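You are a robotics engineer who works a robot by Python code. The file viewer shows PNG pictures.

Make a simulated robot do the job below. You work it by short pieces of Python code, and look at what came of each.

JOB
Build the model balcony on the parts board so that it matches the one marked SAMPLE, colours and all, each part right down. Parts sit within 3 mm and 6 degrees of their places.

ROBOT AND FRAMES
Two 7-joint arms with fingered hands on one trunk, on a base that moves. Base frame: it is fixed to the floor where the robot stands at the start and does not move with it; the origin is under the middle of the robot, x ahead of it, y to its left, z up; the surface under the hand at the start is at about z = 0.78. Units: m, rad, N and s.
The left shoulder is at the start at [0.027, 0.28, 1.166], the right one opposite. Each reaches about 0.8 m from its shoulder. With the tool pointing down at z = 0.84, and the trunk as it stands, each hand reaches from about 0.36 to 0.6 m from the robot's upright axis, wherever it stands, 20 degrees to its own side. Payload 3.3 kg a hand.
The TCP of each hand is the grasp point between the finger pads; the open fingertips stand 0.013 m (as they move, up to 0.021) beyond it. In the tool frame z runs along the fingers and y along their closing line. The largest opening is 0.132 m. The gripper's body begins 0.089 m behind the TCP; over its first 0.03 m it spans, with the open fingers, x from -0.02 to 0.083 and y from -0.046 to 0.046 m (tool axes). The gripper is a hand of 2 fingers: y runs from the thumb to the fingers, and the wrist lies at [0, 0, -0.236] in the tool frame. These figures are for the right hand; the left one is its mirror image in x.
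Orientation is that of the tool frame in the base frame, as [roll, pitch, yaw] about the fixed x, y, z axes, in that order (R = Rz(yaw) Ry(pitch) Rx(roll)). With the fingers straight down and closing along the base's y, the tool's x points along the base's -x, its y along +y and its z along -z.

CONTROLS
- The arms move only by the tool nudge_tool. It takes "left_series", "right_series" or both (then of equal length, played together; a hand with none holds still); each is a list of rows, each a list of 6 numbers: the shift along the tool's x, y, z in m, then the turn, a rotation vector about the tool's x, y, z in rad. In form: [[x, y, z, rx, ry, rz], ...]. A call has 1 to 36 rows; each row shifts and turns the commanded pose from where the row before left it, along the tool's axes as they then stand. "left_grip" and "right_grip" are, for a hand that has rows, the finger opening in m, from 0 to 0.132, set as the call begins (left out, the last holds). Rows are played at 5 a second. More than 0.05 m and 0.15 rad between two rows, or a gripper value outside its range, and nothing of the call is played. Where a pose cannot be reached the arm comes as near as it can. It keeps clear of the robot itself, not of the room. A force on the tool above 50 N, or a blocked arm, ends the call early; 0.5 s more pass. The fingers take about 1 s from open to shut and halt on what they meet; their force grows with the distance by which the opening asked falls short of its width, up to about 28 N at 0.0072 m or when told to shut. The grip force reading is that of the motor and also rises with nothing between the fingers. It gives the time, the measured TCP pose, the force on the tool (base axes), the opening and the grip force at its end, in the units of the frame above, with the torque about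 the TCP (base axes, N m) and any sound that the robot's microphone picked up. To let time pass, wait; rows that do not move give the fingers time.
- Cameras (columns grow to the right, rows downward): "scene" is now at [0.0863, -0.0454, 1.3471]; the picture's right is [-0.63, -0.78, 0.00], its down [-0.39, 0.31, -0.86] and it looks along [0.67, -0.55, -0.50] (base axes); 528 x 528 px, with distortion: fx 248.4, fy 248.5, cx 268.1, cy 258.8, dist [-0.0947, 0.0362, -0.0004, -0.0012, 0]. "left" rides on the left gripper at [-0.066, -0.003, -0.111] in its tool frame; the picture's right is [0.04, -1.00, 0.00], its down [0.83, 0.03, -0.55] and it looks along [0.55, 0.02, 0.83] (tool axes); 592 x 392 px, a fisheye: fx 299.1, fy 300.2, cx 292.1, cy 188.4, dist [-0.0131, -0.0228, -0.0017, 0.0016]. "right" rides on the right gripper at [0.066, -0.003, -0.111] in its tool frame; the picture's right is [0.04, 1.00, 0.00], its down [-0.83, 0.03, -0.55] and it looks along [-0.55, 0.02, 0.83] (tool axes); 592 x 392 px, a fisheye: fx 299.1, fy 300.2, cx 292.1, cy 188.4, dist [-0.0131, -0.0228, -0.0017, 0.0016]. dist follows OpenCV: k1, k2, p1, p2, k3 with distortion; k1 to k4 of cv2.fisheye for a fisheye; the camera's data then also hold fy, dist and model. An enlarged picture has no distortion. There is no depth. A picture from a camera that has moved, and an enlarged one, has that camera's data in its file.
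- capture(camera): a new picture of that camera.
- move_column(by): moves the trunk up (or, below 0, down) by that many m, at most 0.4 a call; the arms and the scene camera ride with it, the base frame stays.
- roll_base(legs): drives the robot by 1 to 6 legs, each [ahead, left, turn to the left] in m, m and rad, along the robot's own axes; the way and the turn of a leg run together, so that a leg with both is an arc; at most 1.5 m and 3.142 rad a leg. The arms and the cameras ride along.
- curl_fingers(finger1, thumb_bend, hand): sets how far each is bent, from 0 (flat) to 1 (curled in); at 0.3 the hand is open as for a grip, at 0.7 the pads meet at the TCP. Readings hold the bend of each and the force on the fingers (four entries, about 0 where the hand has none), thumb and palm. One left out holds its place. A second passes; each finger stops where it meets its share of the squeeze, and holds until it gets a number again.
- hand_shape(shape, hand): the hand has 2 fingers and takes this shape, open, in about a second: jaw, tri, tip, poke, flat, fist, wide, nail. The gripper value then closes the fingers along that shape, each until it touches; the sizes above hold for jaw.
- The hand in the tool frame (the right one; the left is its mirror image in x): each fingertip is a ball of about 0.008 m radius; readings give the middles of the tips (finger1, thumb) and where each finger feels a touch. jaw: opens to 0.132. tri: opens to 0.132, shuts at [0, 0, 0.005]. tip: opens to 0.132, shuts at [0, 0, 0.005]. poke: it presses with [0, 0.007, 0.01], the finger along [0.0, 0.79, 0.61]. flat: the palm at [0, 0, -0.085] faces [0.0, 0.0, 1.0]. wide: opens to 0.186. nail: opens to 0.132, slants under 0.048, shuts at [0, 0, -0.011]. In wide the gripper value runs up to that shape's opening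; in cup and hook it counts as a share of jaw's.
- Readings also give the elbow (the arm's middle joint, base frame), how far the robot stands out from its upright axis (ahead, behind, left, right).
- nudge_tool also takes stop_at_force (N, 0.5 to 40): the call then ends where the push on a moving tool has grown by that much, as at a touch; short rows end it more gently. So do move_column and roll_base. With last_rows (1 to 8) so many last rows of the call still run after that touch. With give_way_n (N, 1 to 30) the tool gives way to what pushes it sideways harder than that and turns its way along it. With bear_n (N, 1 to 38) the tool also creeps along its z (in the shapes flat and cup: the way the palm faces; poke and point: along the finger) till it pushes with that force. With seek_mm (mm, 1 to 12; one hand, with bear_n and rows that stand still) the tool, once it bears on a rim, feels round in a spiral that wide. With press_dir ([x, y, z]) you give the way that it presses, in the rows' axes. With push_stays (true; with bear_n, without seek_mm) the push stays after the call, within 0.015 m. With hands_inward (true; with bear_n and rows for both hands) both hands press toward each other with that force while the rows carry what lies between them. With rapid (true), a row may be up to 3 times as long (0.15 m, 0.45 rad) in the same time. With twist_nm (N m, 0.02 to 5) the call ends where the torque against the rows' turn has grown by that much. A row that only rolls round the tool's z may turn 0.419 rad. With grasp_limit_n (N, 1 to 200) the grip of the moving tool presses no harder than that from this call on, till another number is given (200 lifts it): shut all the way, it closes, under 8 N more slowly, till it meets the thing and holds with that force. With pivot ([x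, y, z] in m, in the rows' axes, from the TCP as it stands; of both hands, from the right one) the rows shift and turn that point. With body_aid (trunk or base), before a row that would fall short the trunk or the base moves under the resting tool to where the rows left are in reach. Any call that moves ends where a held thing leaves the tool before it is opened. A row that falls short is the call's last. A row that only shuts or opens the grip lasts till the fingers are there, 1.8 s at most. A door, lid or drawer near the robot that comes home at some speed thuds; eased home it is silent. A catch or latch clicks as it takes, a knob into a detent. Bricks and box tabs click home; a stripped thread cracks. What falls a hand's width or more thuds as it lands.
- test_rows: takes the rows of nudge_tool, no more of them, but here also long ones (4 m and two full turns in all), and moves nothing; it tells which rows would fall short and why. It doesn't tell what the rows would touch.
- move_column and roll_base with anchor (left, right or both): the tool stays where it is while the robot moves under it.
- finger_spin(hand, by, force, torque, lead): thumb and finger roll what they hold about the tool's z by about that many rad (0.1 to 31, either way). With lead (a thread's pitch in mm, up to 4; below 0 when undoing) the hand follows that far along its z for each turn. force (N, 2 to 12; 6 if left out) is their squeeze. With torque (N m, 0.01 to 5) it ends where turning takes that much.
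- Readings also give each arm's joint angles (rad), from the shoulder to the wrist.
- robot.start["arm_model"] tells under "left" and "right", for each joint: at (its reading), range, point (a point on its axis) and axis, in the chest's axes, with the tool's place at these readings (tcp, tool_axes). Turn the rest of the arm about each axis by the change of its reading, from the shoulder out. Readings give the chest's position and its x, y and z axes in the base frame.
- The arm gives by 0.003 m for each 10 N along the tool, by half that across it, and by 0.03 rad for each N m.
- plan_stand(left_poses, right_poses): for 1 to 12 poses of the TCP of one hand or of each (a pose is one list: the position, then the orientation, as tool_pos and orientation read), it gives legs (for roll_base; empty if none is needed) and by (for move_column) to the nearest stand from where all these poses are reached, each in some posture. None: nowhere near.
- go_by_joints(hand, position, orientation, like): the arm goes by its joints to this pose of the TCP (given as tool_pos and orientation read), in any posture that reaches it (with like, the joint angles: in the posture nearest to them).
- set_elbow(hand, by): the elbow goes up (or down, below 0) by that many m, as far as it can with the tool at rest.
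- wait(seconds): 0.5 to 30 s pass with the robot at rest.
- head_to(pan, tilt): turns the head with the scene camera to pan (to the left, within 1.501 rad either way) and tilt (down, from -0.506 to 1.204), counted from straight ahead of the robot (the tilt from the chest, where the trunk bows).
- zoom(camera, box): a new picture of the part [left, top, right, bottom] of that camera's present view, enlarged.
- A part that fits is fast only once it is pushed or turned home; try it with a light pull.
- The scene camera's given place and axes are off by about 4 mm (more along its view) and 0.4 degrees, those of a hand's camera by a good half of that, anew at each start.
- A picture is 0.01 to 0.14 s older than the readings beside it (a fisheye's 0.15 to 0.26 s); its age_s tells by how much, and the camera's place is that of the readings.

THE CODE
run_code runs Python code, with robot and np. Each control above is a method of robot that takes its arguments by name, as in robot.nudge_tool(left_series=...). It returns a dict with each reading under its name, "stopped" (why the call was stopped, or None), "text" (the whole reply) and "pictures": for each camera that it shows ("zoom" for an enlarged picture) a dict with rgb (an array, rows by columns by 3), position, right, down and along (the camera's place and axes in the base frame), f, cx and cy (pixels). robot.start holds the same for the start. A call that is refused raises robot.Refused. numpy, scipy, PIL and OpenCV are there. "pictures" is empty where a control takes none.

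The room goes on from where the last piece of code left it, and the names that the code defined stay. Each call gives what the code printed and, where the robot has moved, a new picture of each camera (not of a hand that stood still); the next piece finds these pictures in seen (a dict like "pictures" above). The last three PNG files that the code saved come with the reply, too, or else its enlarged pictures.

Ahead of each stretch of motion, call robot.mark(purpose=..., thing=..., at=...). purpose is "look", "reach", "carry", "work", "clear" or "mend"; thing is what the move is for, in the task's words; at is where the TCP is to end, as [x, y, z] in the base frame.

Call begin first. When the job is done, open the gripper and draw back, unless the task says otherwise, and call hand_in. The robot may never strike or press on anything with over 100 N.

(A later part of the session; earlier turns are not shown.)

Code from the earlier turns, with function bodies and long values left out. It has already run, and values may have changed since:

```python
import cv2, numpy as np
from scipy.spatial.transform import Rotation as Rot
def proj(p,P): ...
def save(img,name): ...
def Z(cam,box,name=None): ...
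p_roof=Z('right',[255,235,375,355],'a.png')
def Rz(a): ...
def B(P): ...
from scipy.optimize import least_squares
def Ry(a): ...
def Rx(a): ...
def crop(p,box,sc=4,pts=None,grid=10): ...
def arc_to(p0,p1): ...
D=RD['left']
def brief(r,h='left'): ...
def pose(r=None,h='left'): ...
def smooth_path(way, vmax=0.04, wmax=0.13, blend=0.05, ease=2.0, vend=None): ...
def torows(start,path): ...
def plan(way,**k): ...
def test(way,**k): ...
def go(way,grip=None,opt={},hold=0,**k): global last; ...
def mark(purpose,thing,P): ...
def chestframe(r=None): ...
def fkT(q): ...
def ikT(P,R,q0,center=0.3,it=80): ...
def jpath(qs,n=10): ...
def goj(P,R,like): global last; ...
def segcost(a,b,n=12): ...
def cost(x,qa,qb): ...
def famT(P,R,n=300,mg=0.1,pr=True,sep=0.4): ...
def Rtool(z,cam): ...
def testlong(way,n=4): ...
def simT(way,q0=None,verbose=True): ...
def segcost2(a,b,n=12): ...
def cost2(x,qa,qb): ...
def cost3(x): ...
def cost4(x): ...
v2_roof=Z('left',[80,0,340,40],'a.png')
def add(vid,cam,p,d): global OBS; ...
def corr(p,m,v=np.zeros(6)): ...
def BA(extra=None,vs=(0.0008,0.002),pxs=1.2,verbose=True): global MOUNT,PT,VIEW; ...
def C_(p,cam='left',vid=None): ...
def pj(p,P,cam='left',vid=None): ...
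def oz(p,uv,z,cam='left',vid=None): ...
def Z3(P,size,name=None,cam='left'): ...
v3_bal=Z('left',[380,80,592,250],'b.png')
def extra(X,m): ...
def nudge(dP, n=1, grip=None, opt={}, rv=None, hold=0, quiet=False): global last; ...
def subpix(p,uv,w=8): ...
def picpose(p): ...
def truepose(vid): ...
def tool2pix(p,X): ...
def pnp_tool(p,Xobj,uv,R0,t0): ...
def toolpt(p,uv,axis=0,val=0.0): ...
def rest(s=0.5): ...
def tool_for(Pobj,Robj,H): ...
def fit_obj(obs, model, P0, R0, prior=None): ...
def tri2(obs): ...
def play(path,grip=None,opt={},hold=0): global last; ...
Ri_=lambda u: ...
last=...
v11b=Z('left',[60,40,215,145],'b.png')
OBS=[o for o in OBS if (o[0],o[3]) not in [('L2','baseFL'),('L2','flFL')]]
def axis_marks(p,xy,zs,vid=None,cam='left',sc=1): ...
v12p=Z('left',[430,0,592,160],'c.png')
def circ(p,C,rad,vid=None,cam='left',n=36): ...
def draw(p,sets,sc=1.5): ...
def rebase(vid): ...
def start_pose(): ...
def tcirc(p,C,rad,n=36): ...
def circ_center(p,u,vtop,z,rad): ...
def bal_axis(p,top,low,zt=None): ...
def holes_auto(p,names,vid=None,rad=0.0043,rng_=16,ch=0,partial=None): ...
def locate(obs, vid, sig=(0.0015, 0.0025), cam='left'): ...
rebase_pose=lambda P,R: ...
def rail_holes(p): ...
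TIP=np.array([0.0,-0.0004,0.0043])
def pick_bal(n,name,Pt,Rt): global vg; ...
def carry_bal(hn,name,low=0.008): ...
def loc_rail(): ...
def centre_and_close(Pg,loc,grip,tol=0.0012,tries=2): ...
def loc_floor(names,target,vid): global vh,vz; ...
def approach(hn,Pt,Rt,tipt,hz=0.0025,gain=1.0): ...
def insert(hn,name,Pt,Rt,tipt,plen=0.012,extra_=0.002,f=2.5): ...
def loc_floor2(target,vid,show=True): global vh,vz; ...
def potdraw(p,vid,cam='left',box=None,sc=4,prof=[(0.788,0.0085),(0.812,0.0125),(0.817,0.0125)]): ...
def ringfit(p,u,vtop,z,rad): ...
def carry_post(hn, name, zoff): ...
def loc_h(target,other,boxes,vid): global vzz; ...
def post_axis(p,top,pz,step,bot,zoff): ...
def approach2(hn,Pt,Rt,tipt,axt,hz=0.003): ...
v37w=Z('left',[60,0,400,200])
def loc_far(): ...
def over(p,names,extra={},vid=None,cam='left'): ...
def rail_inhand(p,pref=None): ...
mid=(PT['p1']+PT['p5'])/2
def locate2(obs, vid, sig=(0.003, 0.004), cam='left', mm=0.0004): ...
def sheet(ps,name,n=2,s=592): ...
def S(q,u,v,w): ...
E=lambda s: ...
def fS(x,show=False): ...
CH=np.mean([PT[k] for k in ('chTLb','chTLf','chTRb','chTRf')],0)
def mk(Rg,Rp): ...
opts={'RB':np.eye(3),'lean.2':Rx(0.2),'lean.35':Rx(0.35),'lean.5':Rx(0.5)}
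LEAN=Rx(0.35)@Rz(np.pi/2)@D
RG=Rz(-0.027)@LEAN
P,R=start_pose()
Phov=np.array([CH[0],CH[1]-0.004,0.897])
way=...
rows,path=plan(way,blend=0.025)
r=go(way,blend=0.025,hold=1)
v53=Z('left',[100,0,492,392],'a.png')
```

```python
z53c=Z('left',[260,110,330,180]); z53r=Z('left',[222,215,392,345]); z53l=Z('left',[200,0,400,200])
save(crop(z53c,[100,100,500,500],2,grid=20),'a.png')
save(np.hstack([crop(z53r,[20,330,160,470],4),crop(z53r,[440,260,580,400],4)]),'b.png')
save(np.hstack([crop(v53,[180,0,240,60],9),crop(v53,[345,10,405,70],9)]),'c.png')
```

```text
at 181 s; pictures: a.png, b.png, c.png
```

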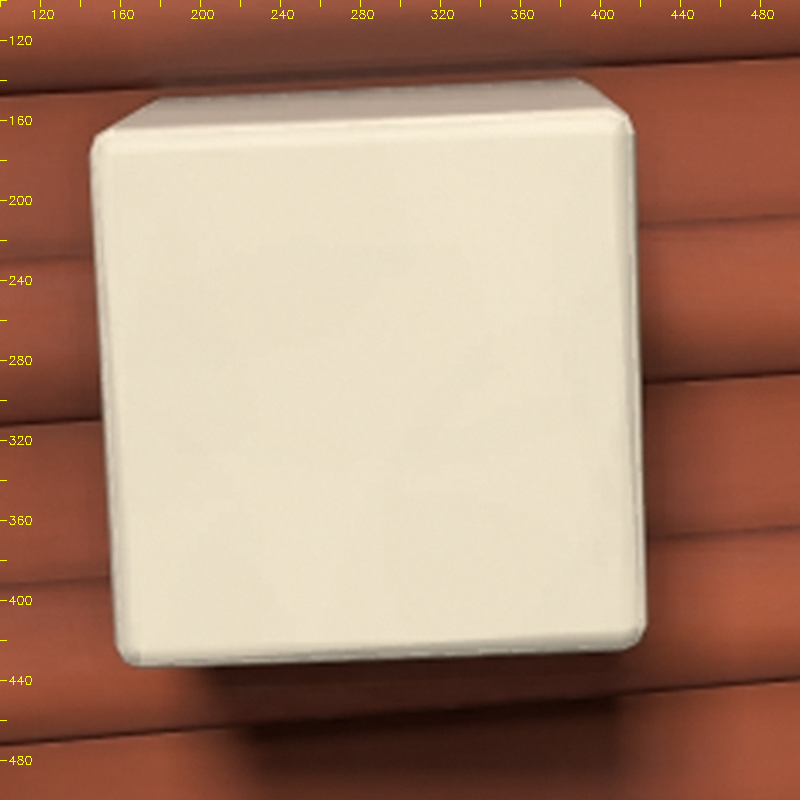

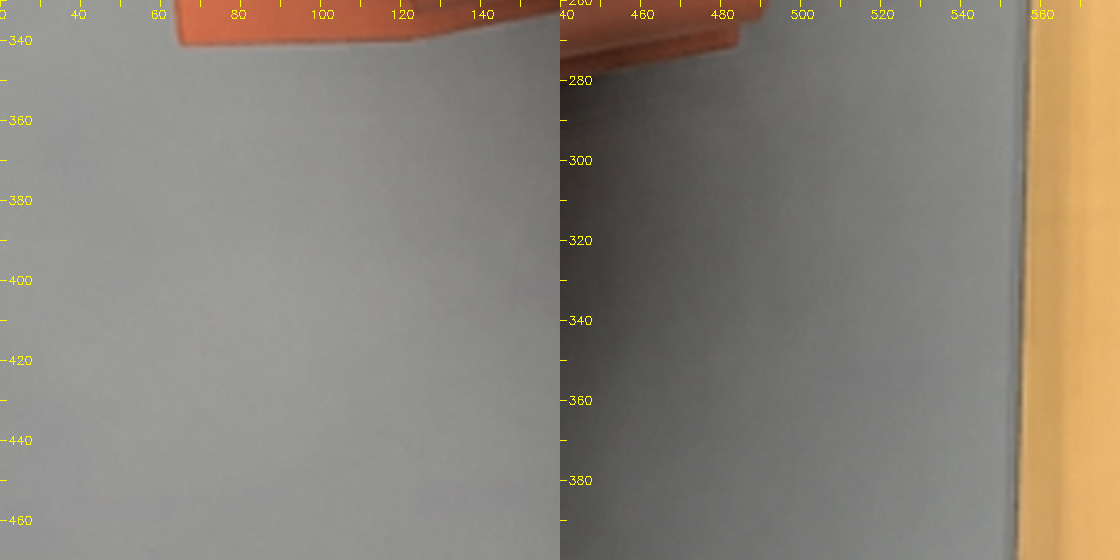

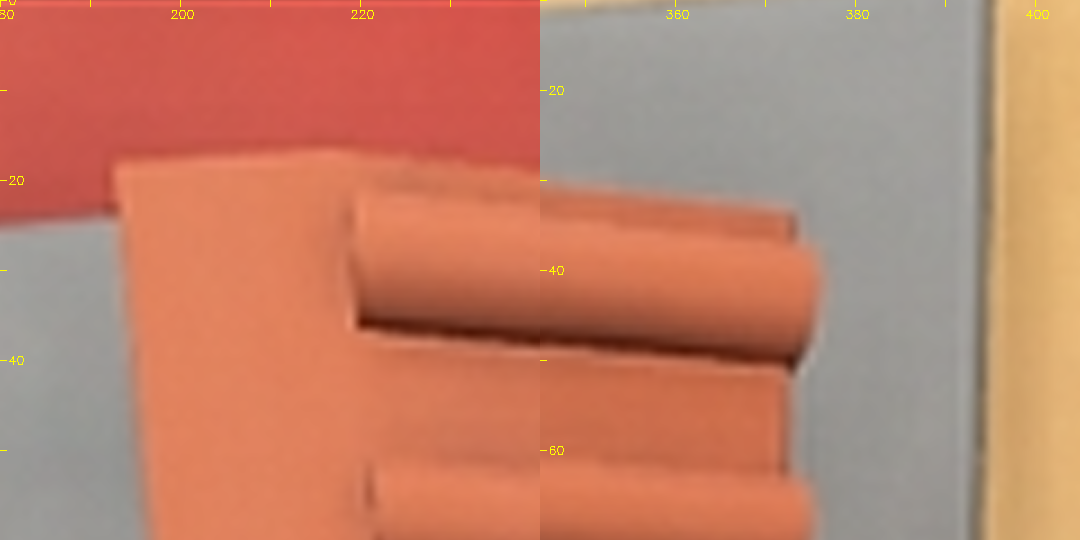

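```python
def tiles(items,name,w=50,sc=6,n=4):
    ims=[crop(p,[int(u-w/2),int(v-w/2),int(u-w/2)+w,int(v-w/2)+w],sc) for p,(u,v) in items]
    while len(ims)%n: ims.append(np.zeros_like(ims[0]))
    save(np.vstack([np.hstack(ims[i:i+n]) for i in range(0,len(ims),n)]),name)
tiles([(v2_roof,(35,95)),(v2_roof,(548,88)),(v2_roof,(108,365)),(v2_roof,(546,360)),
       (v37w,(408,241)),(v37w,(329,378)),(v37w,(108,158)),(v37w,(148,195)),
       (v11b,(316,160)),(v11b,(350,160)),(v12p,(228,232)),(v12p,(58,476)),
       (p_roof,(106,170)),(p_roof,(104,220)),(p_roof,(490,258)),(p_roof,(503,303))],'a.png')
print([o[0] for o in OBS if o[2] is v37w],[k for k in VIEW])
```

```text
[] ['H0', 'H1', 'H2', 'H8', 'L0', 'L1', 'L10', 'L11', 'L12', 'L15', 'L2', 'L26', 'L3', 'L30', 'L5', 'L8', 'R0', 'tmp', 'L33', 'L34', 'L37', 'L39', 'L40', 'v42', 'v43', 'v44', 'v45', 'v46', 'v47', 'v48']
at 181 s; pictures: a.png
```

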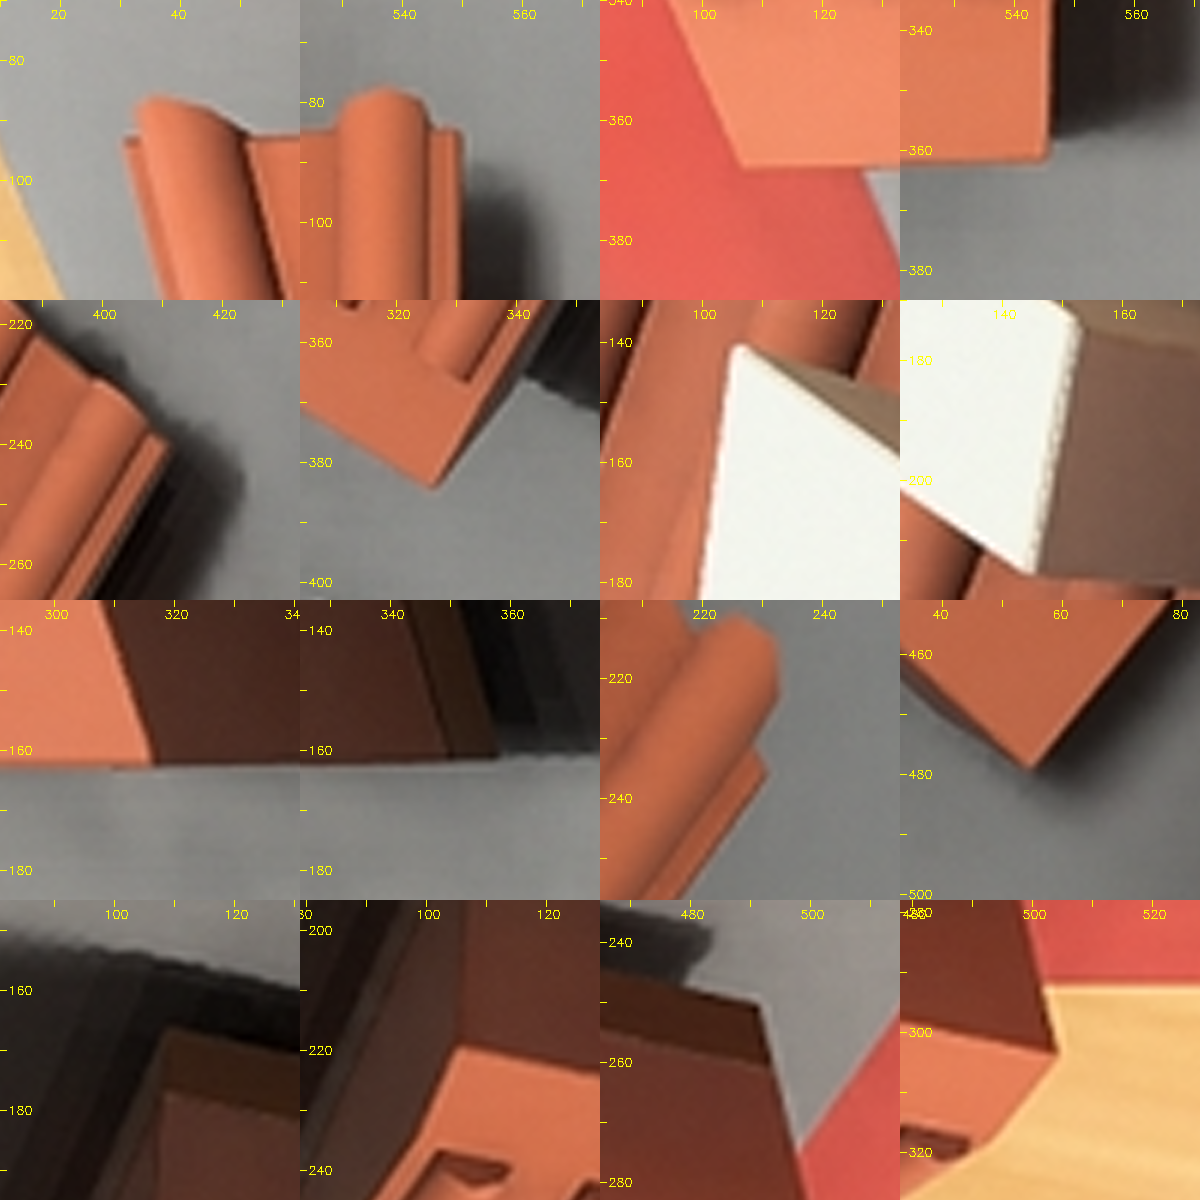

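```python
rp0=dict(x=0.574,y=-0.405,z=0.796,yaw=-0.027,hl=0.1175,d=0.1055,hb=0.037,hf=0.0085,pt=0.008,ca=0.0475,cb=0.0,hc=0.061,cw=0.01,fa=0.012)
rs=dict(x=.01,y=.01,z=.005,yaw=.03,hl=.0005,d=.002,hb=.005,hf=.003,pt=.0003,ca=.005,cb=.0005,hc=.005,cw=.001,fa=.004); rk=list(rp0)
RP=dict(BL='0,hl,hb',BR='0,-hl,hb',FL='d,hl,hf',FR='d,-hl,hf',BRb='0,-hl,0',BLb='0,hl,0',BRp='0,-hl,pt',BLp='0,hl,pt',cLb='ca-cw,cb+cw,hc',cLf='ca+cw,cb+cw,hc',cRb='ca-cw,cb-cw,hc',cRf='ca+cw,cb-cw,hc',kL='fa,hl,hb',kR='fa,-hl,hb')
def RF(q,n): return np.array([q['x'],q['y'],q['z']])+Rz(q['yaw'])@np.array(eval(RP[n],{},q),float)
VIEW['v53']=np.zeros(6)
rv=[('L2','left',[(v2_roof,dict(FL=(30.5,93.2),FR=(549.7,84.5),BL=(106.7,367.7),BR=(545.5,361.5),cLf=(254,208),cRf=(299,208),cLb=(266,268),cRb=(310,267)),0.8)]),
 ('L37','left',[(v37w,dict(FR=(411,240.3),BR=(326,384.3),cLf=(105.3,139.5),cRf=(153,173),cRb=(145,216)),0.8)]),
 ('L11','left',[(v11b,dict(BR=(316.3,162.7),BRp=(350.3,161.8),BRb=(358.3,161.5)),0.8)]),
 ('L12','left',[(v12p,dict(FR=(231,236),BR=(55,479.3)),0.8)]),
 ('R0','right',[(p_roof,dict(BRb=(108.5,166),BRp=(107.3,176.5),BR=(105,219),BLb=(491.5,250.5),BLp=(493.7,261),BL=(504.3,303.7),cRf=(261,358),cLf=(294,363),cRb=(272,338),cLb=(305,343)),1.0)]),
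 ('L3','left',[(v3_bal,dict(cLf=(318,167),cRf=(381,166),cLb=(288,258),cRb=(343,257),BL=(17,376),BR=(468,371)),1.2)]),
 ('v53','left',[(z53c,dict(cLb=(145,166.5),cLf=(416.5,155.5),cRb=(159,433.5),cRf=(423.5,424.5)),2.5),(z53r,dict(BR=(64.7,341.3),kR=(125,339.7),FR=(484.7,271.5)),1.2),(v53,dict(BL=(192.6,18.2),FL=(373.4,33.8),kL=(218,16.3)),0.6)])]
def fR(x,show=False):
    q={k:rp0[k]+x[i]*rs[k] for i,k in enumerate(rk)}; res=[x[:len(rk)]]
    for j,(vid,cam,L) in enumerate(rv):
        dv=x[len(rk)+6*j:len(rk)+6*j+6]; res.append(dv); sc=np.repeat((0.002,0.004) if vid=='v53' else (0.001,0.002),3)
        if show and vid=='v53': VIEW['v53f']=dv*sc
        for p,ob,sig in L:
            c=corr(p,MOUNT[cam],VIEW[vid]+dv*sc)
            for n,uv in ob.items():
                e=proj(c,B(RF(q,n)))-np.array(uv); res.append(e/sig)
                if show and np.abs(e/sig).max()>1.3: print(vid,n,e.round(1))
    return q if show else np.concatenate(res)
s=least_squares(fR,np.zeros(len(rk)+6*len(rv)),loss='soft_l1'); qR=fR(s.x,True)
cov=np.linalg.inv(s.jac.T@s.jac)
for i,k in enumerate(rk): print(k,round(qR[k],4),'+-',round(np.sqrt(cov[i,i])*rs[k],4))
print(VIEW['v53f']*1000); Pt,Rt=picpose(corr(v53,VIEW['v53f'])); print(Pt,pose()[0],Rot.from_matrix(Rt@RG.T).as_rotvec())
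```

```text
L2 cLf [-1.5 -0. ]
x 0.5737 +- 0.0005
y -0.404 +- 0.0006
z 0.7974 +- 0.0009
yaw -0.0279 +- 0.0015
hl 0.1179 +- 0.0003
d 0.1058 +- 0.0003
hb 0.0358 +- 0.0005
hf 0.0111 +- 0.0007
pt 0.0078 +- 0.0003
ca 0.0476 +- 0.0002
cb 0.0 +- 0.0002
hc 0.0594 +- 0.0005
cw 0.0098 +- 0.0001
fa 0.0141 +- 0.0003
[-0.7597  1.8983  1.0159 -3.6625  0.5686  1.4579]
[ 0.6201 -0.4127  0.897 ] [ 0.6198 -0.4112  0.8967] [-0.0061 -0.001  -0.0019]
at 181 s; pictures: none, as the robot has not moved
```

```python
RG=Rz(qR['yaw'])@LEAN
G=np.array([qR['x'],qR['y'],qR['z']])+Rz(qR['yaw'])@np.array([qR['ca'],0,qR['hc']-0.011])
Pg=G-RG@np.array(TIP); print(G,Pg)
rebase_pose(Pt,Rt)
mark('reach','roof',Pg)
r=go([(Pg+[0,0,0.025],RG),(Pg,RG)],grip=0.040,vmax=0.02,blend=0.008,hold=1); print(r['left_fingertips'])
rest(0.3); z54c=Z('left',[250,105,335,190]); v54=Z('left',[100,0,492,392],'b.png'); z54r=Z('left',[205,250,405,390])
exR={n:RF(qR,n) for n in ('cLb','cLf','cRb','cRf','BR','FR','BL','FL','kR')}
a=over(z54c,[],exR,vid='v53f'); b=over(z54r,[],exR,vid='v53f'); save(np.hstack([crop(a,[0,0,592,592],1,grid=50),crop(b,[0,0,592,592],1,grid=50)]),'a.png')
```

```text
[ 0.6213 -0.4054  0.8458] [ 0.6209 -0.4068  0.8499]
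t 182.8 stopped None | T [ 0.6212 -0.4043  0.8489] F [-0.6, 0.2, 0.6] tq [-0.01, 0.05, 0.01] w 0.0409 gf 0.0
   q [2.016, 1.499, 2.217, 0.824, 0.209, 0.771, 0.138] elbow [ 0.416 -0.544  1.213] base [-0.1564 -0.5359] -88.43
   err mm [ 0.3  2.6 -1. ] rot mrad [ 4.9 -4.4  0.7] rows 6
    ["left joints allow a turn about the tool's z of: [3.665, -3.142]", 'stops so far: 1']
[[0.0006, 0.0283, 0.0049], [0.0001, -0.0283, 0.0035]]
cLb [123.7 283.5]
cLf [467.8 270.3]
BR [ 79.  345.1]
FR [483.7 260.4]
kR [136.8 343.6]
at 183 s; pictures: scene, left, b.png, a.png
```

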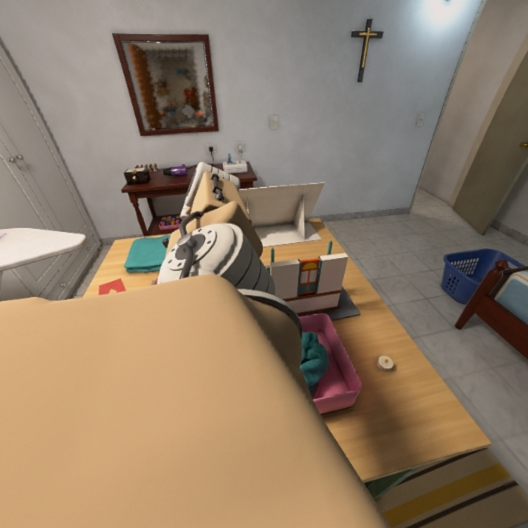

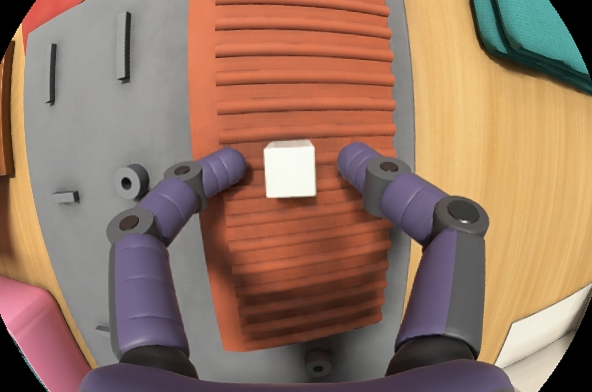

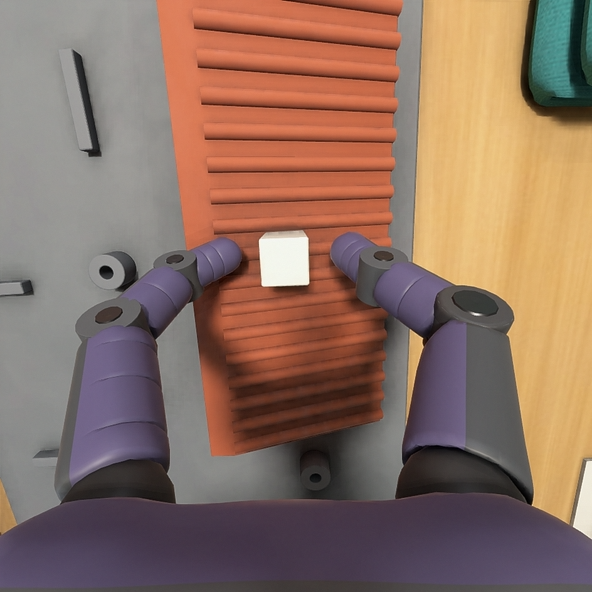

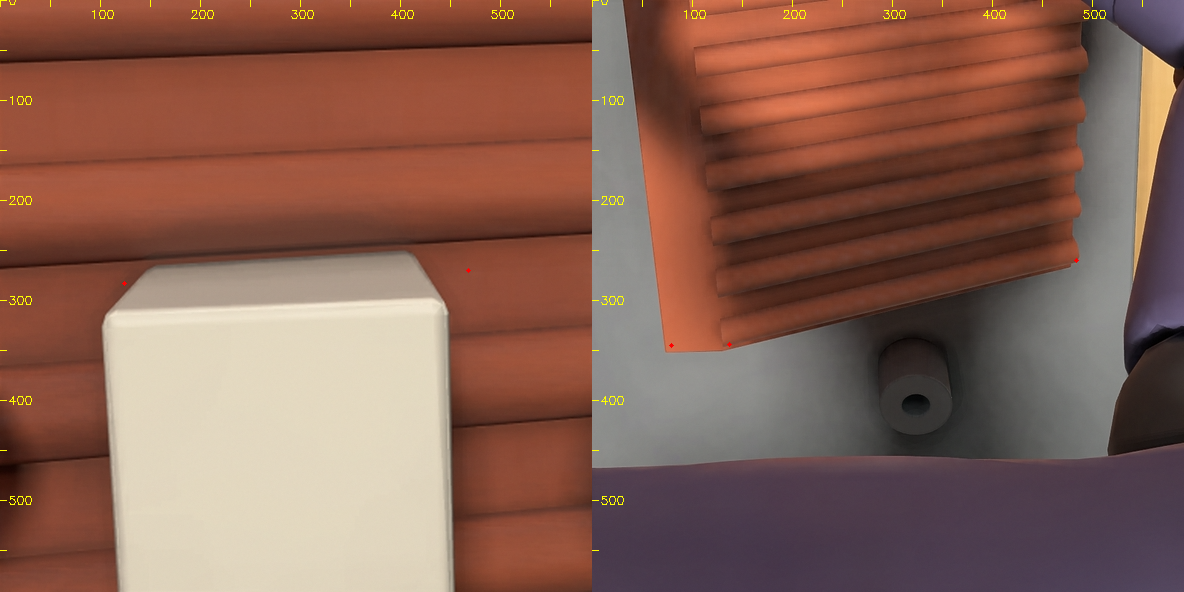

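```python
CB=[248,128,333,213]; RBX=[205,250,405,390]; LBX=[170,0,410,120]
z54c=Z('left',CB); z54l=Z('left',LBX)
save(crop(z54c,[80,90,520,530],2,grid=20),'a.png')
tiles([(z54r,(75,350)),(z54r,(130,350)),(z54r,(478,262))],'b.png',n=3); save(z54l['rgb'],'c.png')
```

```text
at 183 s; pictures: a.png, b.png, c.png
```

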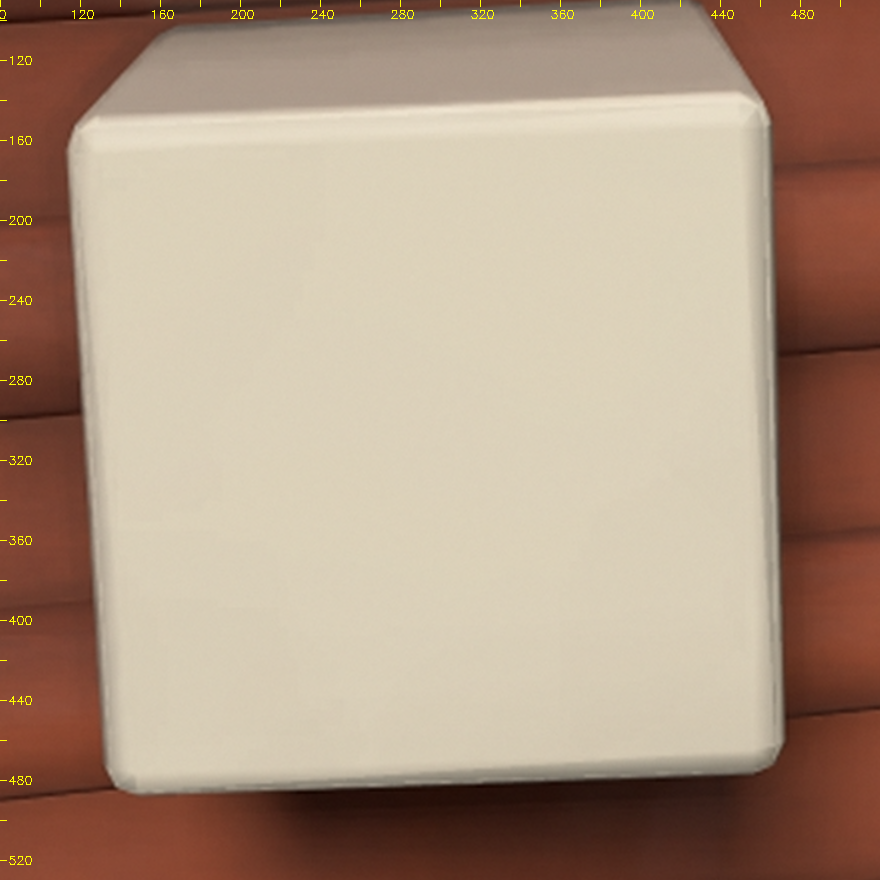

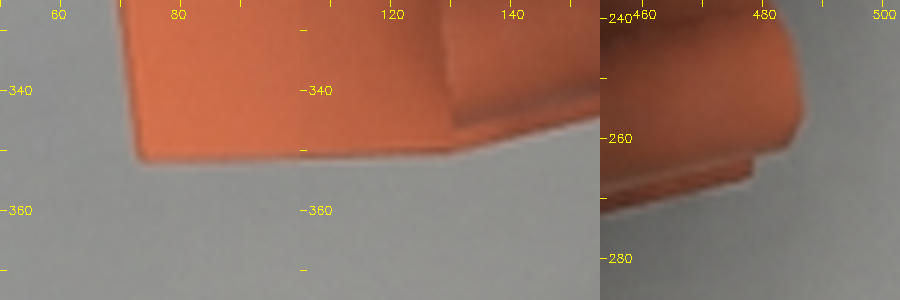

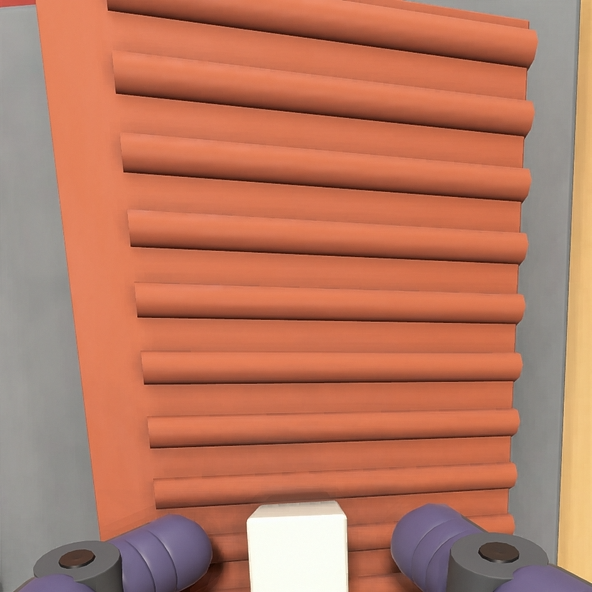

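```python
ob54=[(z54c,dict(cLb=(113,151),cLf=(464.5,137.5),cRb=(133.5,487.5),cRf=(473,476))),(z54r,dict(BR=(73,352),kR=(130.5,350.3),FR=(478.7,266.8))),(z54l,dict(FL=(529.5,20.5)))]
Pt,Rt=locate2([(p,RF(qR,n),uv) for p,o in ob54 for n,uv in o.items()],'v54',mm=0.0002)
print(Pt,pose()[0],(Pt-Pg)*1000,Rot.from_matrix(Rt@RG.T).as_rotvec())
tips=np.array(last['left_fingertips']); print('tips centre - G',(Pt+Rt@tips.mean(0)-G)*1000)
```

```text
locate [ 0.3  0.5  0.7 -1.6  1.9  0.6] res [ 0.4  0.  -0.6  0.2  0.3 -0.4 -1.2 -0.4  0.3  0.2  0.6  0.4 -0.4  0.   0.6  0.1]
[ 0.6216 -0.4063  0.8481] [ 0.6212 -0.4043  0.8489] [ 0.7239  0.5055 -1.7418] [ 0.0018 -0.0073  0.0015]
tips centre - G [ 0.3421  0.1613 -1.7655]
at 183 s; pictures: none, as the robot has not moved
```

```python
rebase_pose(Pt,Rt); Pt54,Rt54=Pt,Rt
F0=np.array(last['left_ft_force'])
r=nudge((0,0,0),grip=0.010,hold=2,opt=dict(grasp_limit_n=30)); print(r['left_fingertips'],r['left_finger forces'],r.get('left_touch'),r.get('left_mean force'))
rest(0.3); z55c=Z('left',CB); z55r=Z('left',RBX); z55l=Z('left',LBX)
def track_pts(pa,pb,pts,w=22,s=30):
    ga=cv2.cvtColor(pa['rgb'],cv2.COLOR_RGB2LAB).astype(np.float32); gb=cv2.cvtColor(pb['rgb'],cv2.COLOR_RGB2LAB).astype(np.float32); out={}
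    for n,(u,v) in pts.items():
        t=cv2.getRectSubPix(ga,(2*w+1,2*w+1),(float(u),float(v))); S_=cv2.getRectSubPix(gb,(2*(w+s)+1,2*(w+s)+1),(float(u),float(v)))
        m=cv2.matchTemplate(S_,t,cv2.TM_CCOEFF_NORMED); j,i=np.unravel_index(m.argmax(),m.shape)
        def sub(a,b,c): return 0.5*(a-c)/(a-2*b+c) if a-2*b+c<0 else 0
        di=sub(*m[j,i-1:i+2]) if 0<i<2*s else 0; dj=sub(*m[j-1:j+2,i]) if 0<j<2*s else 0
        out[n]=(u+i-s+di,v+j-s+dj); print(n,np.round(np.array(out[n])-(u,v),1),round(float(m.max()),2),end='; ')
    print(); return out
ob55=[(pb,track_pts(pa,pb,o)) for (pa,o),pb in zip(ob54,(z55c,z55r,z55l))]
```

```text
t 184.1 stopped None | T [ 0.6205 -0.4053  0.8481] F [0.5, 0.1, -0.4] tq [0.0, 0.02, 0.02] w 0.0182 gf 28.4
   q [2.012, 1.503, 2.229, 0.819, 0.197, 0.775, 0.129] elbow [ 0.416 -0.544  1.218] base [-0.1563 -0.536 ] -88.43
   moved mm [-0.7 -1.  -0.8]
    ['stops so far: 1']
[[-0.0009, 0.0153, 0.0048], [-0.0002, -0.0136, 0.0034]] [24.2, 0.0, 0.0, 0.1, 24.0, 0.1] [[-0.0005, 0.0115, 0.0043], [0.0005, -0.0087, 0.003]] [-0.34, 0.21, 0.06]
cLb [-4.2 23.6] 0.96; cLf [-1.1 24.7] 0.94; cRb [-4.7 25.1] 0.98; cRf [-2.8 27.2] 1.0; 
BR [-2.2  6.7] 0.99; kR [-1.6  7. ] 1.0; FR [0.7 8.2] 0.99; 
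FL [4.3 2.1] 1.0;
at 184 s; pictures: scene, left, 409_zoom.png, 410_zoom.png, 411_zoom.png
```

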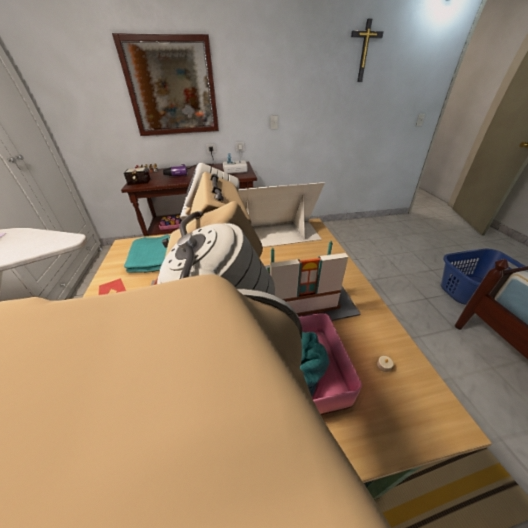

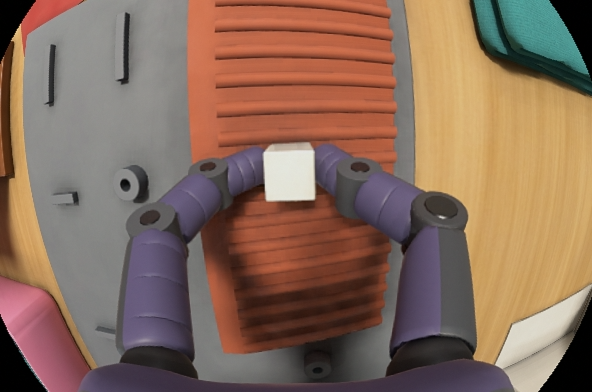

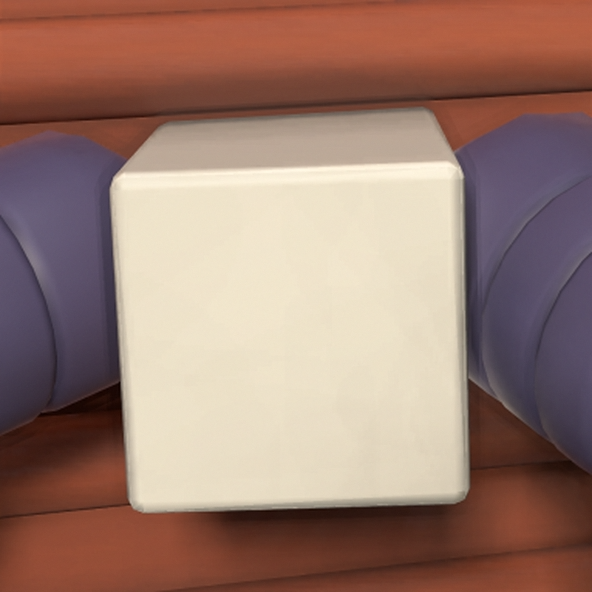

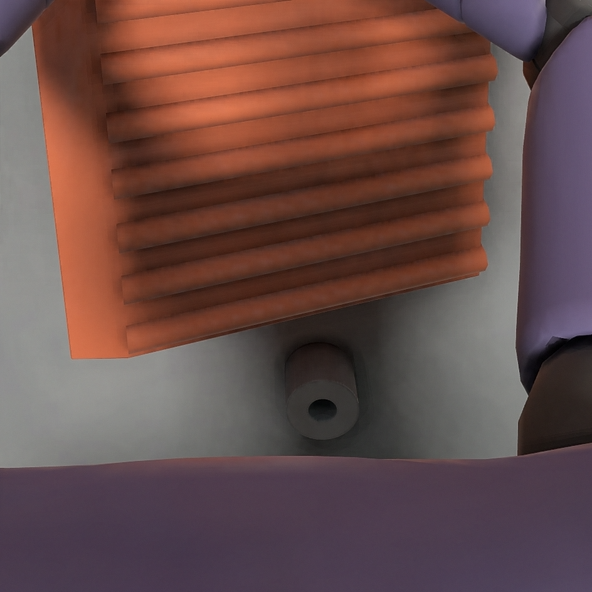

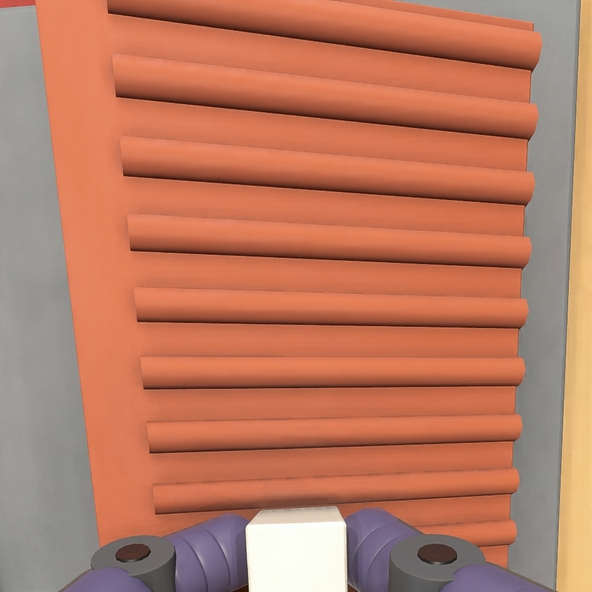

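```python
Pt,Rt=locate2([(p,RF(qR,n),uv) for p,o in ob55 for n,uv in o.items()],'v55',mm=0.0002)
Ro=Rz(qR['yaw']); O_=np.array([qR['x'],qR['y'],qR['z']])
ROOF_t,ROOF_R=Rt.T@(O_-Pt),Rt.T@Ro; print(ROOF_t)
RO={n:np.array(eval(RP[n],{},qR),float) for n in RP}
rebase_pose(Pt,Rt)
Rdst=Rz(-0.0065)@ROOF_R.T
hm=np.array([0.082,0,0]); Pseat=mid-Rdst@(ROOF_t+ROOF_R@hm); print('seat',Pseat)
W2=np.array([Pseat[0],-0.69,Pseat[2]+0.038])
way=[(Pt+[0,0,0.035],Rt),(np.array([0.55,-0.46,0.97]),Rt),(np.array([0.48,-0.52,W2[2]]),Rdst),(W2,Rdst)]
kw=dict(vmax=0.03,blend=0.03,ease=3)
test(way,**kw); rows,path=plan(way,**kw); print(np.array([p_[0] for p_ in path]).round(3))
```

```text
locate [ 0.2 -0.5  2.3 -2.  -2.1 -3.4] res [ 0.6  0.1 -0.5  0.2  0.5 -0.3 -0.8 -0.6  0.4  0.4  0.3  0.6 -0.6 -0.2  0.1 -0.1]
[0.0171 0.0482 0.0464]
seat [ 0.4591 -0.7848  1.0535]
19 rows: every row is in reach
left fingertips at the last pose, as now bent (base frame): [[0.618, -0.62, 1.089], [0.646, -0.627, 1.09]]
[[ 0.622 -0.405  0.853]
 [ 0.621 -0.405  0.867]
 [ 0.614 -0.411  0.888]
 [ 0.598 -0.423  0.911]
 [ 0.581 -0.436  0.932]
 [ 0.564 -0.449  0.953]
 [ 0.548 -0.462  0.974]
 [ 0.534 -0.474  0.998]
 [ 0.52  -0.485  1.022]
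 [ 0.507 -0.497  1.045]
 [ 0.493 -0.509  1.069]
 [ 0.481 -0.529  1.087]
 [ 0.475 -0.558  1.092]
 [ 0.472 -0.587  1.092]
 [ 0.468 -0.617  1.092]
 [ 0.464 -0.647  1.092]
 [ 0.462 -0.67   1.092]
 [ 0.46  -0.684  1.092]
 [ 0.459 -0.69   1.092]]
at 184 s; pictures: scene
```

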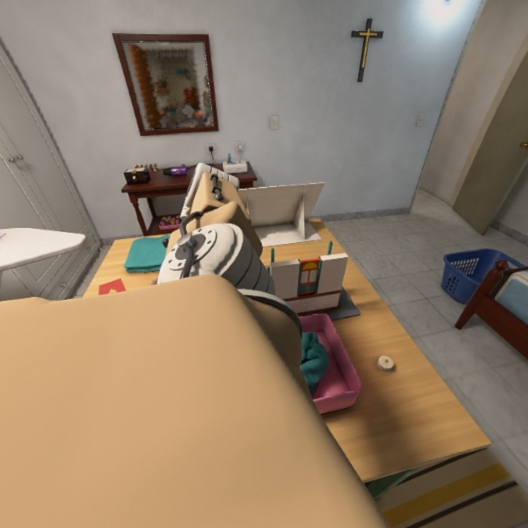

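```python
mark('carry','roof',W2)
r=go([(Pt+[0,0,0.03],Rt)],vmax=0.015,ease=1.5,hold=2); print(r['left_fingertips'],r.get('left_touch'),r.get('left_mean force'))
def roof_now():
    rest(0.3); ps=(Z('left',CB),Z('left',RBX),Z('left',LBX))
    ob=[(pb,track_pts(pa,pb,o)) for (pa,o),pb in zip(ob55,ps)]
    def f(x):
        Rr=Rot.from_rotvec(x[3:]).as_matrix()@ROOF_R; c=RO['cLb']*0+np.array([qR['ca'],0,0.047]); t=ROOF_t+ROOF_R@c+x[:3]-Rr@c; out=[]
        for (p,o),(p0,o0) in zip(ob,ob55):
            for n,uv in o.items():
                e=tool2pix(p,t+Rr@RO[n])-np.array(uv); e0=tool2pix(p0,ROOF_t+ROOF_R@RO[n])-np.array(o0[n]); out.append((e-e0)/(2.0 if n[0]=='c' else 0.7))
        return np.r_[np.concatenate(out),x[:3]/0.002]
    s=least_squares(f,np.zeros(6),x_scale=0.001,loss='soft_l1'); x=s.x
    Rr=Rot.from_rotvec(x[3:]).as_matrix()@ROOF_R; c=np.array([qR['ca'],0,0.047]); t=ROOF_t+ROOF_R@c+x[:3]-Rr@c
    print('roof shift in hand (roof axes) mm',(ROOF_R.T@x[:3]*1000).round(1),'mrad',(ROOF_R.T@x[3:]*1000).round(1),'maxres',np.abs(s.fun).max().round(1))
    return t,Rr
rt,rR=roof_now()
```

```text
t 186.1 stopped None | T [ 0.6213 -0.4057  0.8793] F [-0.2, 0.1, -2.0] tq [0.0, -0.02, -0.02] w 0.0182 gf 28.2
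   q [2.14, 1.438, 1.878, 0.846, 0.508, 0.75, 0.358] elbow [ 0.417 -0.554  1.23 ] base [-0.1563 -0.536 ] -88.43
   err mm [-0.5 -0.6  2.4] rot mrad [ 2.7 -2.9 -4.8] rows 6
    ["left joints allow a turn about the tool's z of: [4.014, -3.142]", 'stops so far: 1']
[[-0.0009, 0.0153, 0.0048], [-0.0002, -0.0136, 0.0034]] [[0.0003, 0.0106, 0.0041], [0.0, -0.009, 0.0031]] [-0.19, -0.12, -3.17]
cLb [-1.4  0.6] 1.0; cLf [-1.1  1.6] 0.99; cRb [-2.3 -0.7] 0.99; cRf [-1.9  1.3] 1.0; 
BR [ 0.9 -5.5] 0.98; kR [ 0.5 -5.1] 0.99; FR [-1.6 -2. ] 0.95; 
FL [ 3.9 -5. ] 0.44; 
roof shift in hand (roof axes) mm [-0.   0.  -0.1] mrad [ 8.  -6.6 -2. ] maxres 1.1
at 186 s; pictures: scene, left, 416_zoom.png, 417_zoom.png, 418_zoom.png
```

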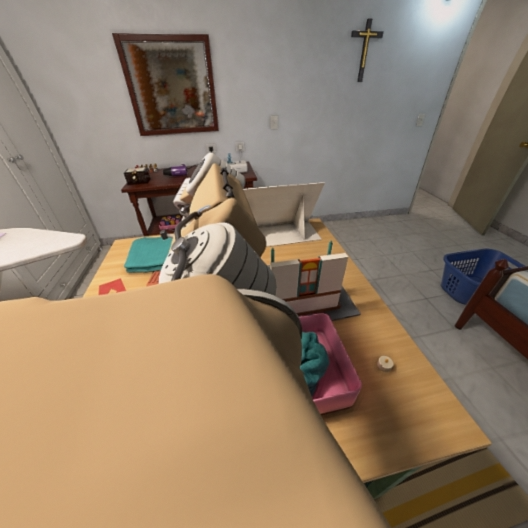

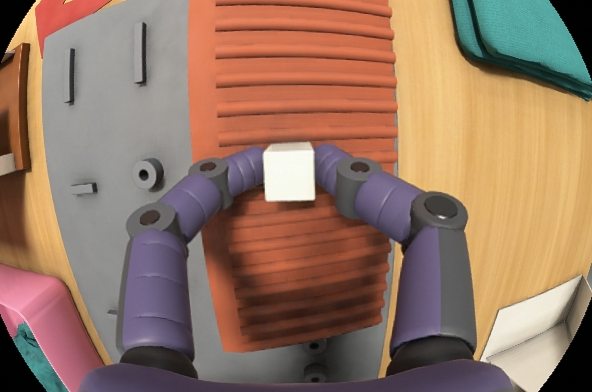

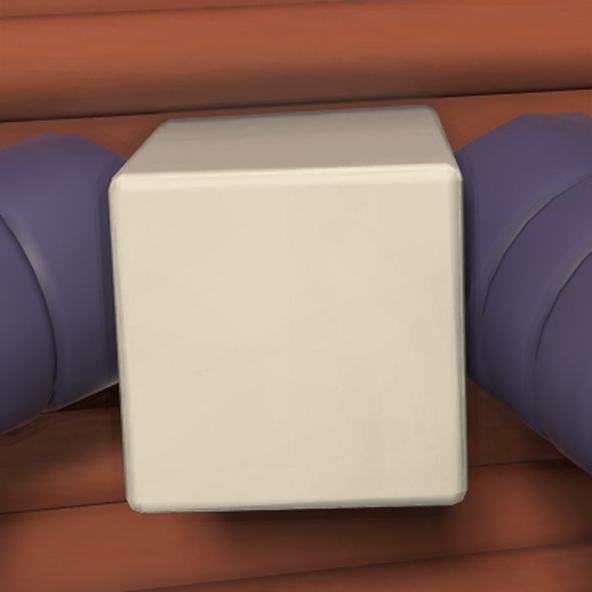

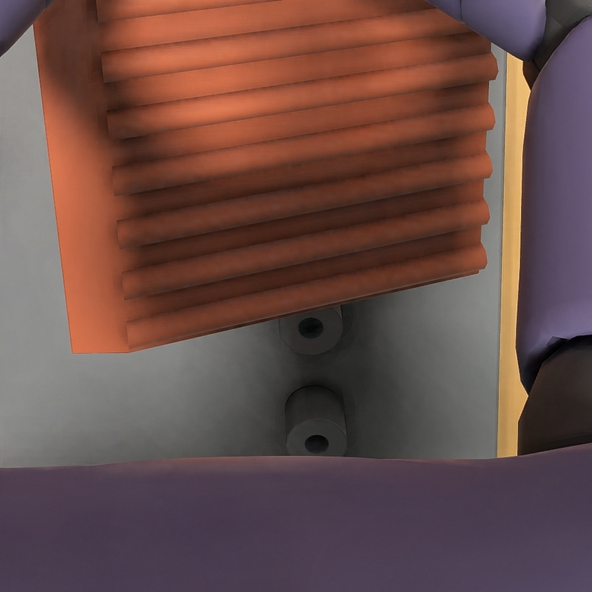

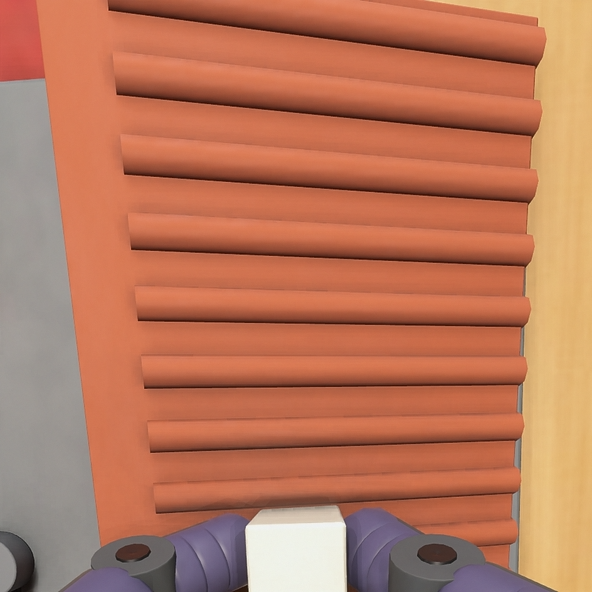

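```python
Rdst=Rz(-0.0065)@rR.T
way=[(np.array([0.55,-0.46,0.97]),Rt),(np.array([0.48,-0.52,W2[2]]),Rdst),(W2,Rdst)]
r=go(way,hold=2,**kw); print(r['left_fingertips'],r.get('left_touch'),r.get('left_mean force'))
rt,rR=roof_now()
z56r=Z('left',RBX,'a.png'); h56=Z('scene',[270,205,358,293],'b.png'); z56w=Z('left',[235,320,365,392],'c.png'); pw56=robot.capture(camera='left')['pictures']['left']
```

```text
t 191.0 stopped None | T [ 0.4595 -0.6885  1.0921] F [0.0, -0.4, -2.7] tq [0.0, -0.01, 0.02] w 0.0181 gf 28.4
   q [2.292, 0.307, 1.689, 1.606, 0.937, 0.955, 0.927] elbow [ 0.248 -0.752  1.405] base [-0.1563 -0.536 ] -88.43
   err mm [0.4 1.5 0.6] rot mrad [ 7.7  4.7 -1. ] rows 20
    ["left joints allow a turn about the tool's z of: [4.189, -2.967]", 'stops so far: 1']
[[-0.0009, 0.0153, 0.0048], [-0.0002, -0.0136, 0.0034]] [[-0.0004, 0.0114, 0.0033], [-0.0001, -0.0092, 0.0026]] [-0.13, 0.13, -3.1]
cLb [-1.8  3.3] 0.99; cLf [-2.7  0. ] 0.94; cRb [-2.9  0.7] 0.98; cRf [-4.  4.] 0.97; 
BR [  3.9 -16.2] 0.67; kR [-30.  -14.2] 0.84; FR [-0.6 -8.7] 0.77; 
FL [ 10.8 -14.9] 0.99; 
roof shift in hand (roof axes) mm [ 0.   0.1 -0.4] mrad [ 24.2 -17.7  -3.4] maxres 45.9
at 191 s; pictures: scene, left, a.png, b.png, c.png
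```

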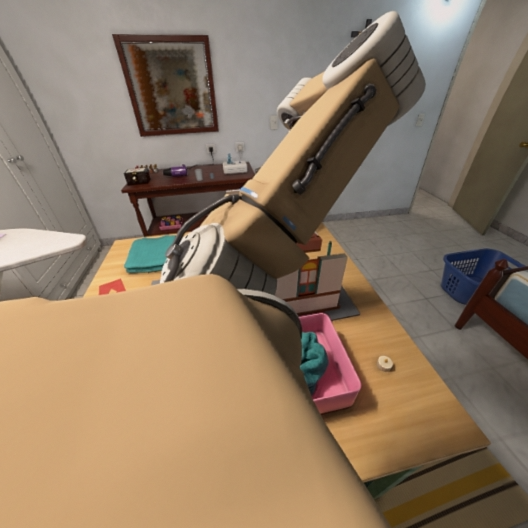

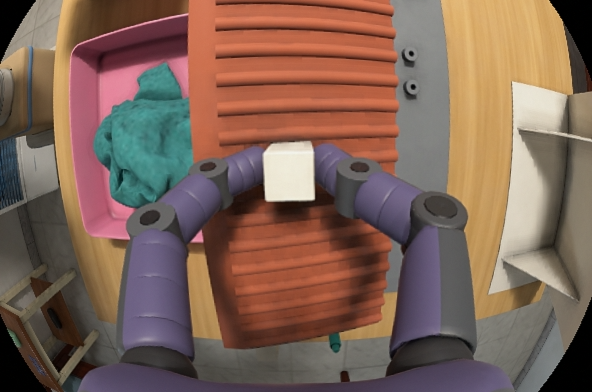

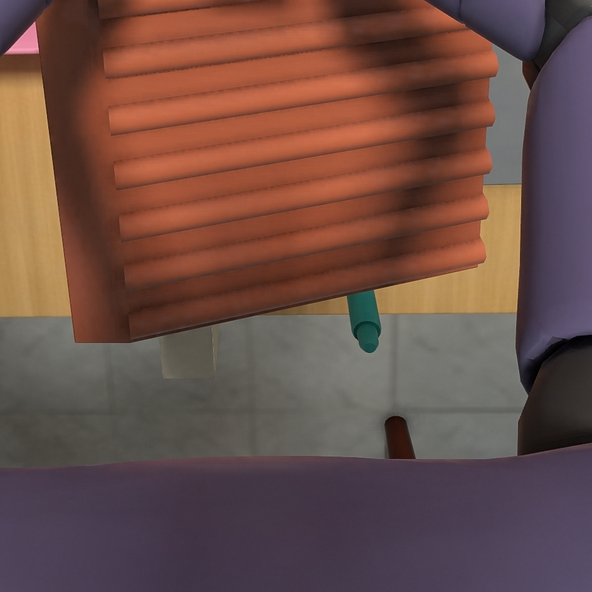

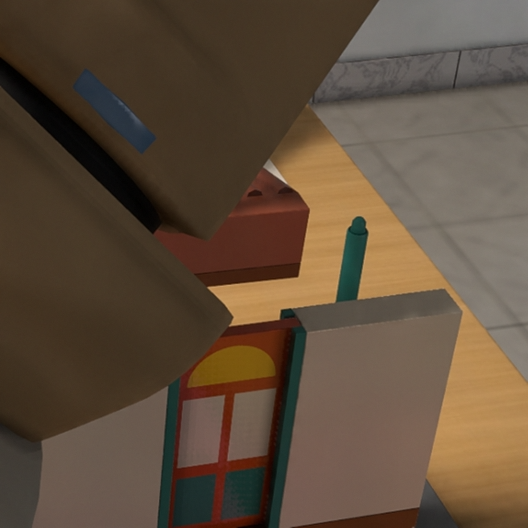

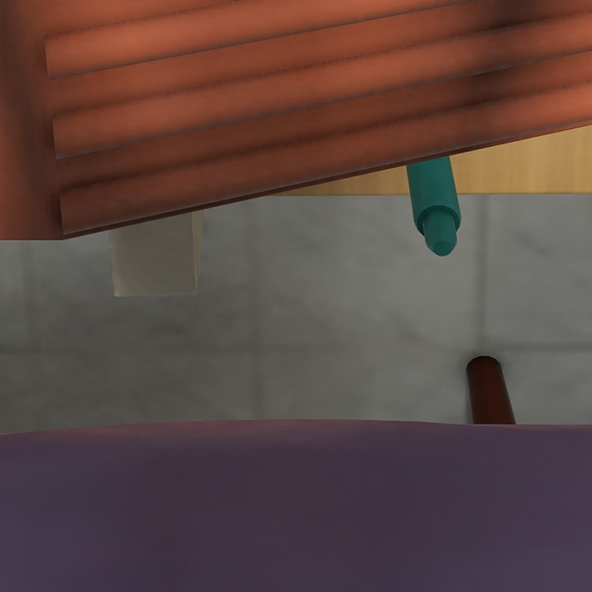

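```python
h56b=Z('scene',[302,225,352,275]); z56l=Z('left',LBX); z56c=Z('left',CB); z56h=Z('left',[380,35,440,105])
def bright(p,g=0.6): q=dict(p); q['rgb']=(255*(p['rgb']/255.)**g).astype(np.uint8); return q
tiles([(bright(z56r),(76,342)),(bright(z56r),(130,342)),(bright(z56r),(478,265)),(z56l,(543,28)),(bright(z56w),(115,290)),(bright(z56w),(195,290)),(bright(z56w),(440,240)),(bright(z56w),(438,218))],'a.png')
save(crop(bright(h56b),[0,0,528,528],2,grid=20),'b.png'); save(crop(z56h,[0,0,592,592],1.5,grid=50),'c.png')
```

```text
at 191 s; pictures: a.png, b.png, c.png
```

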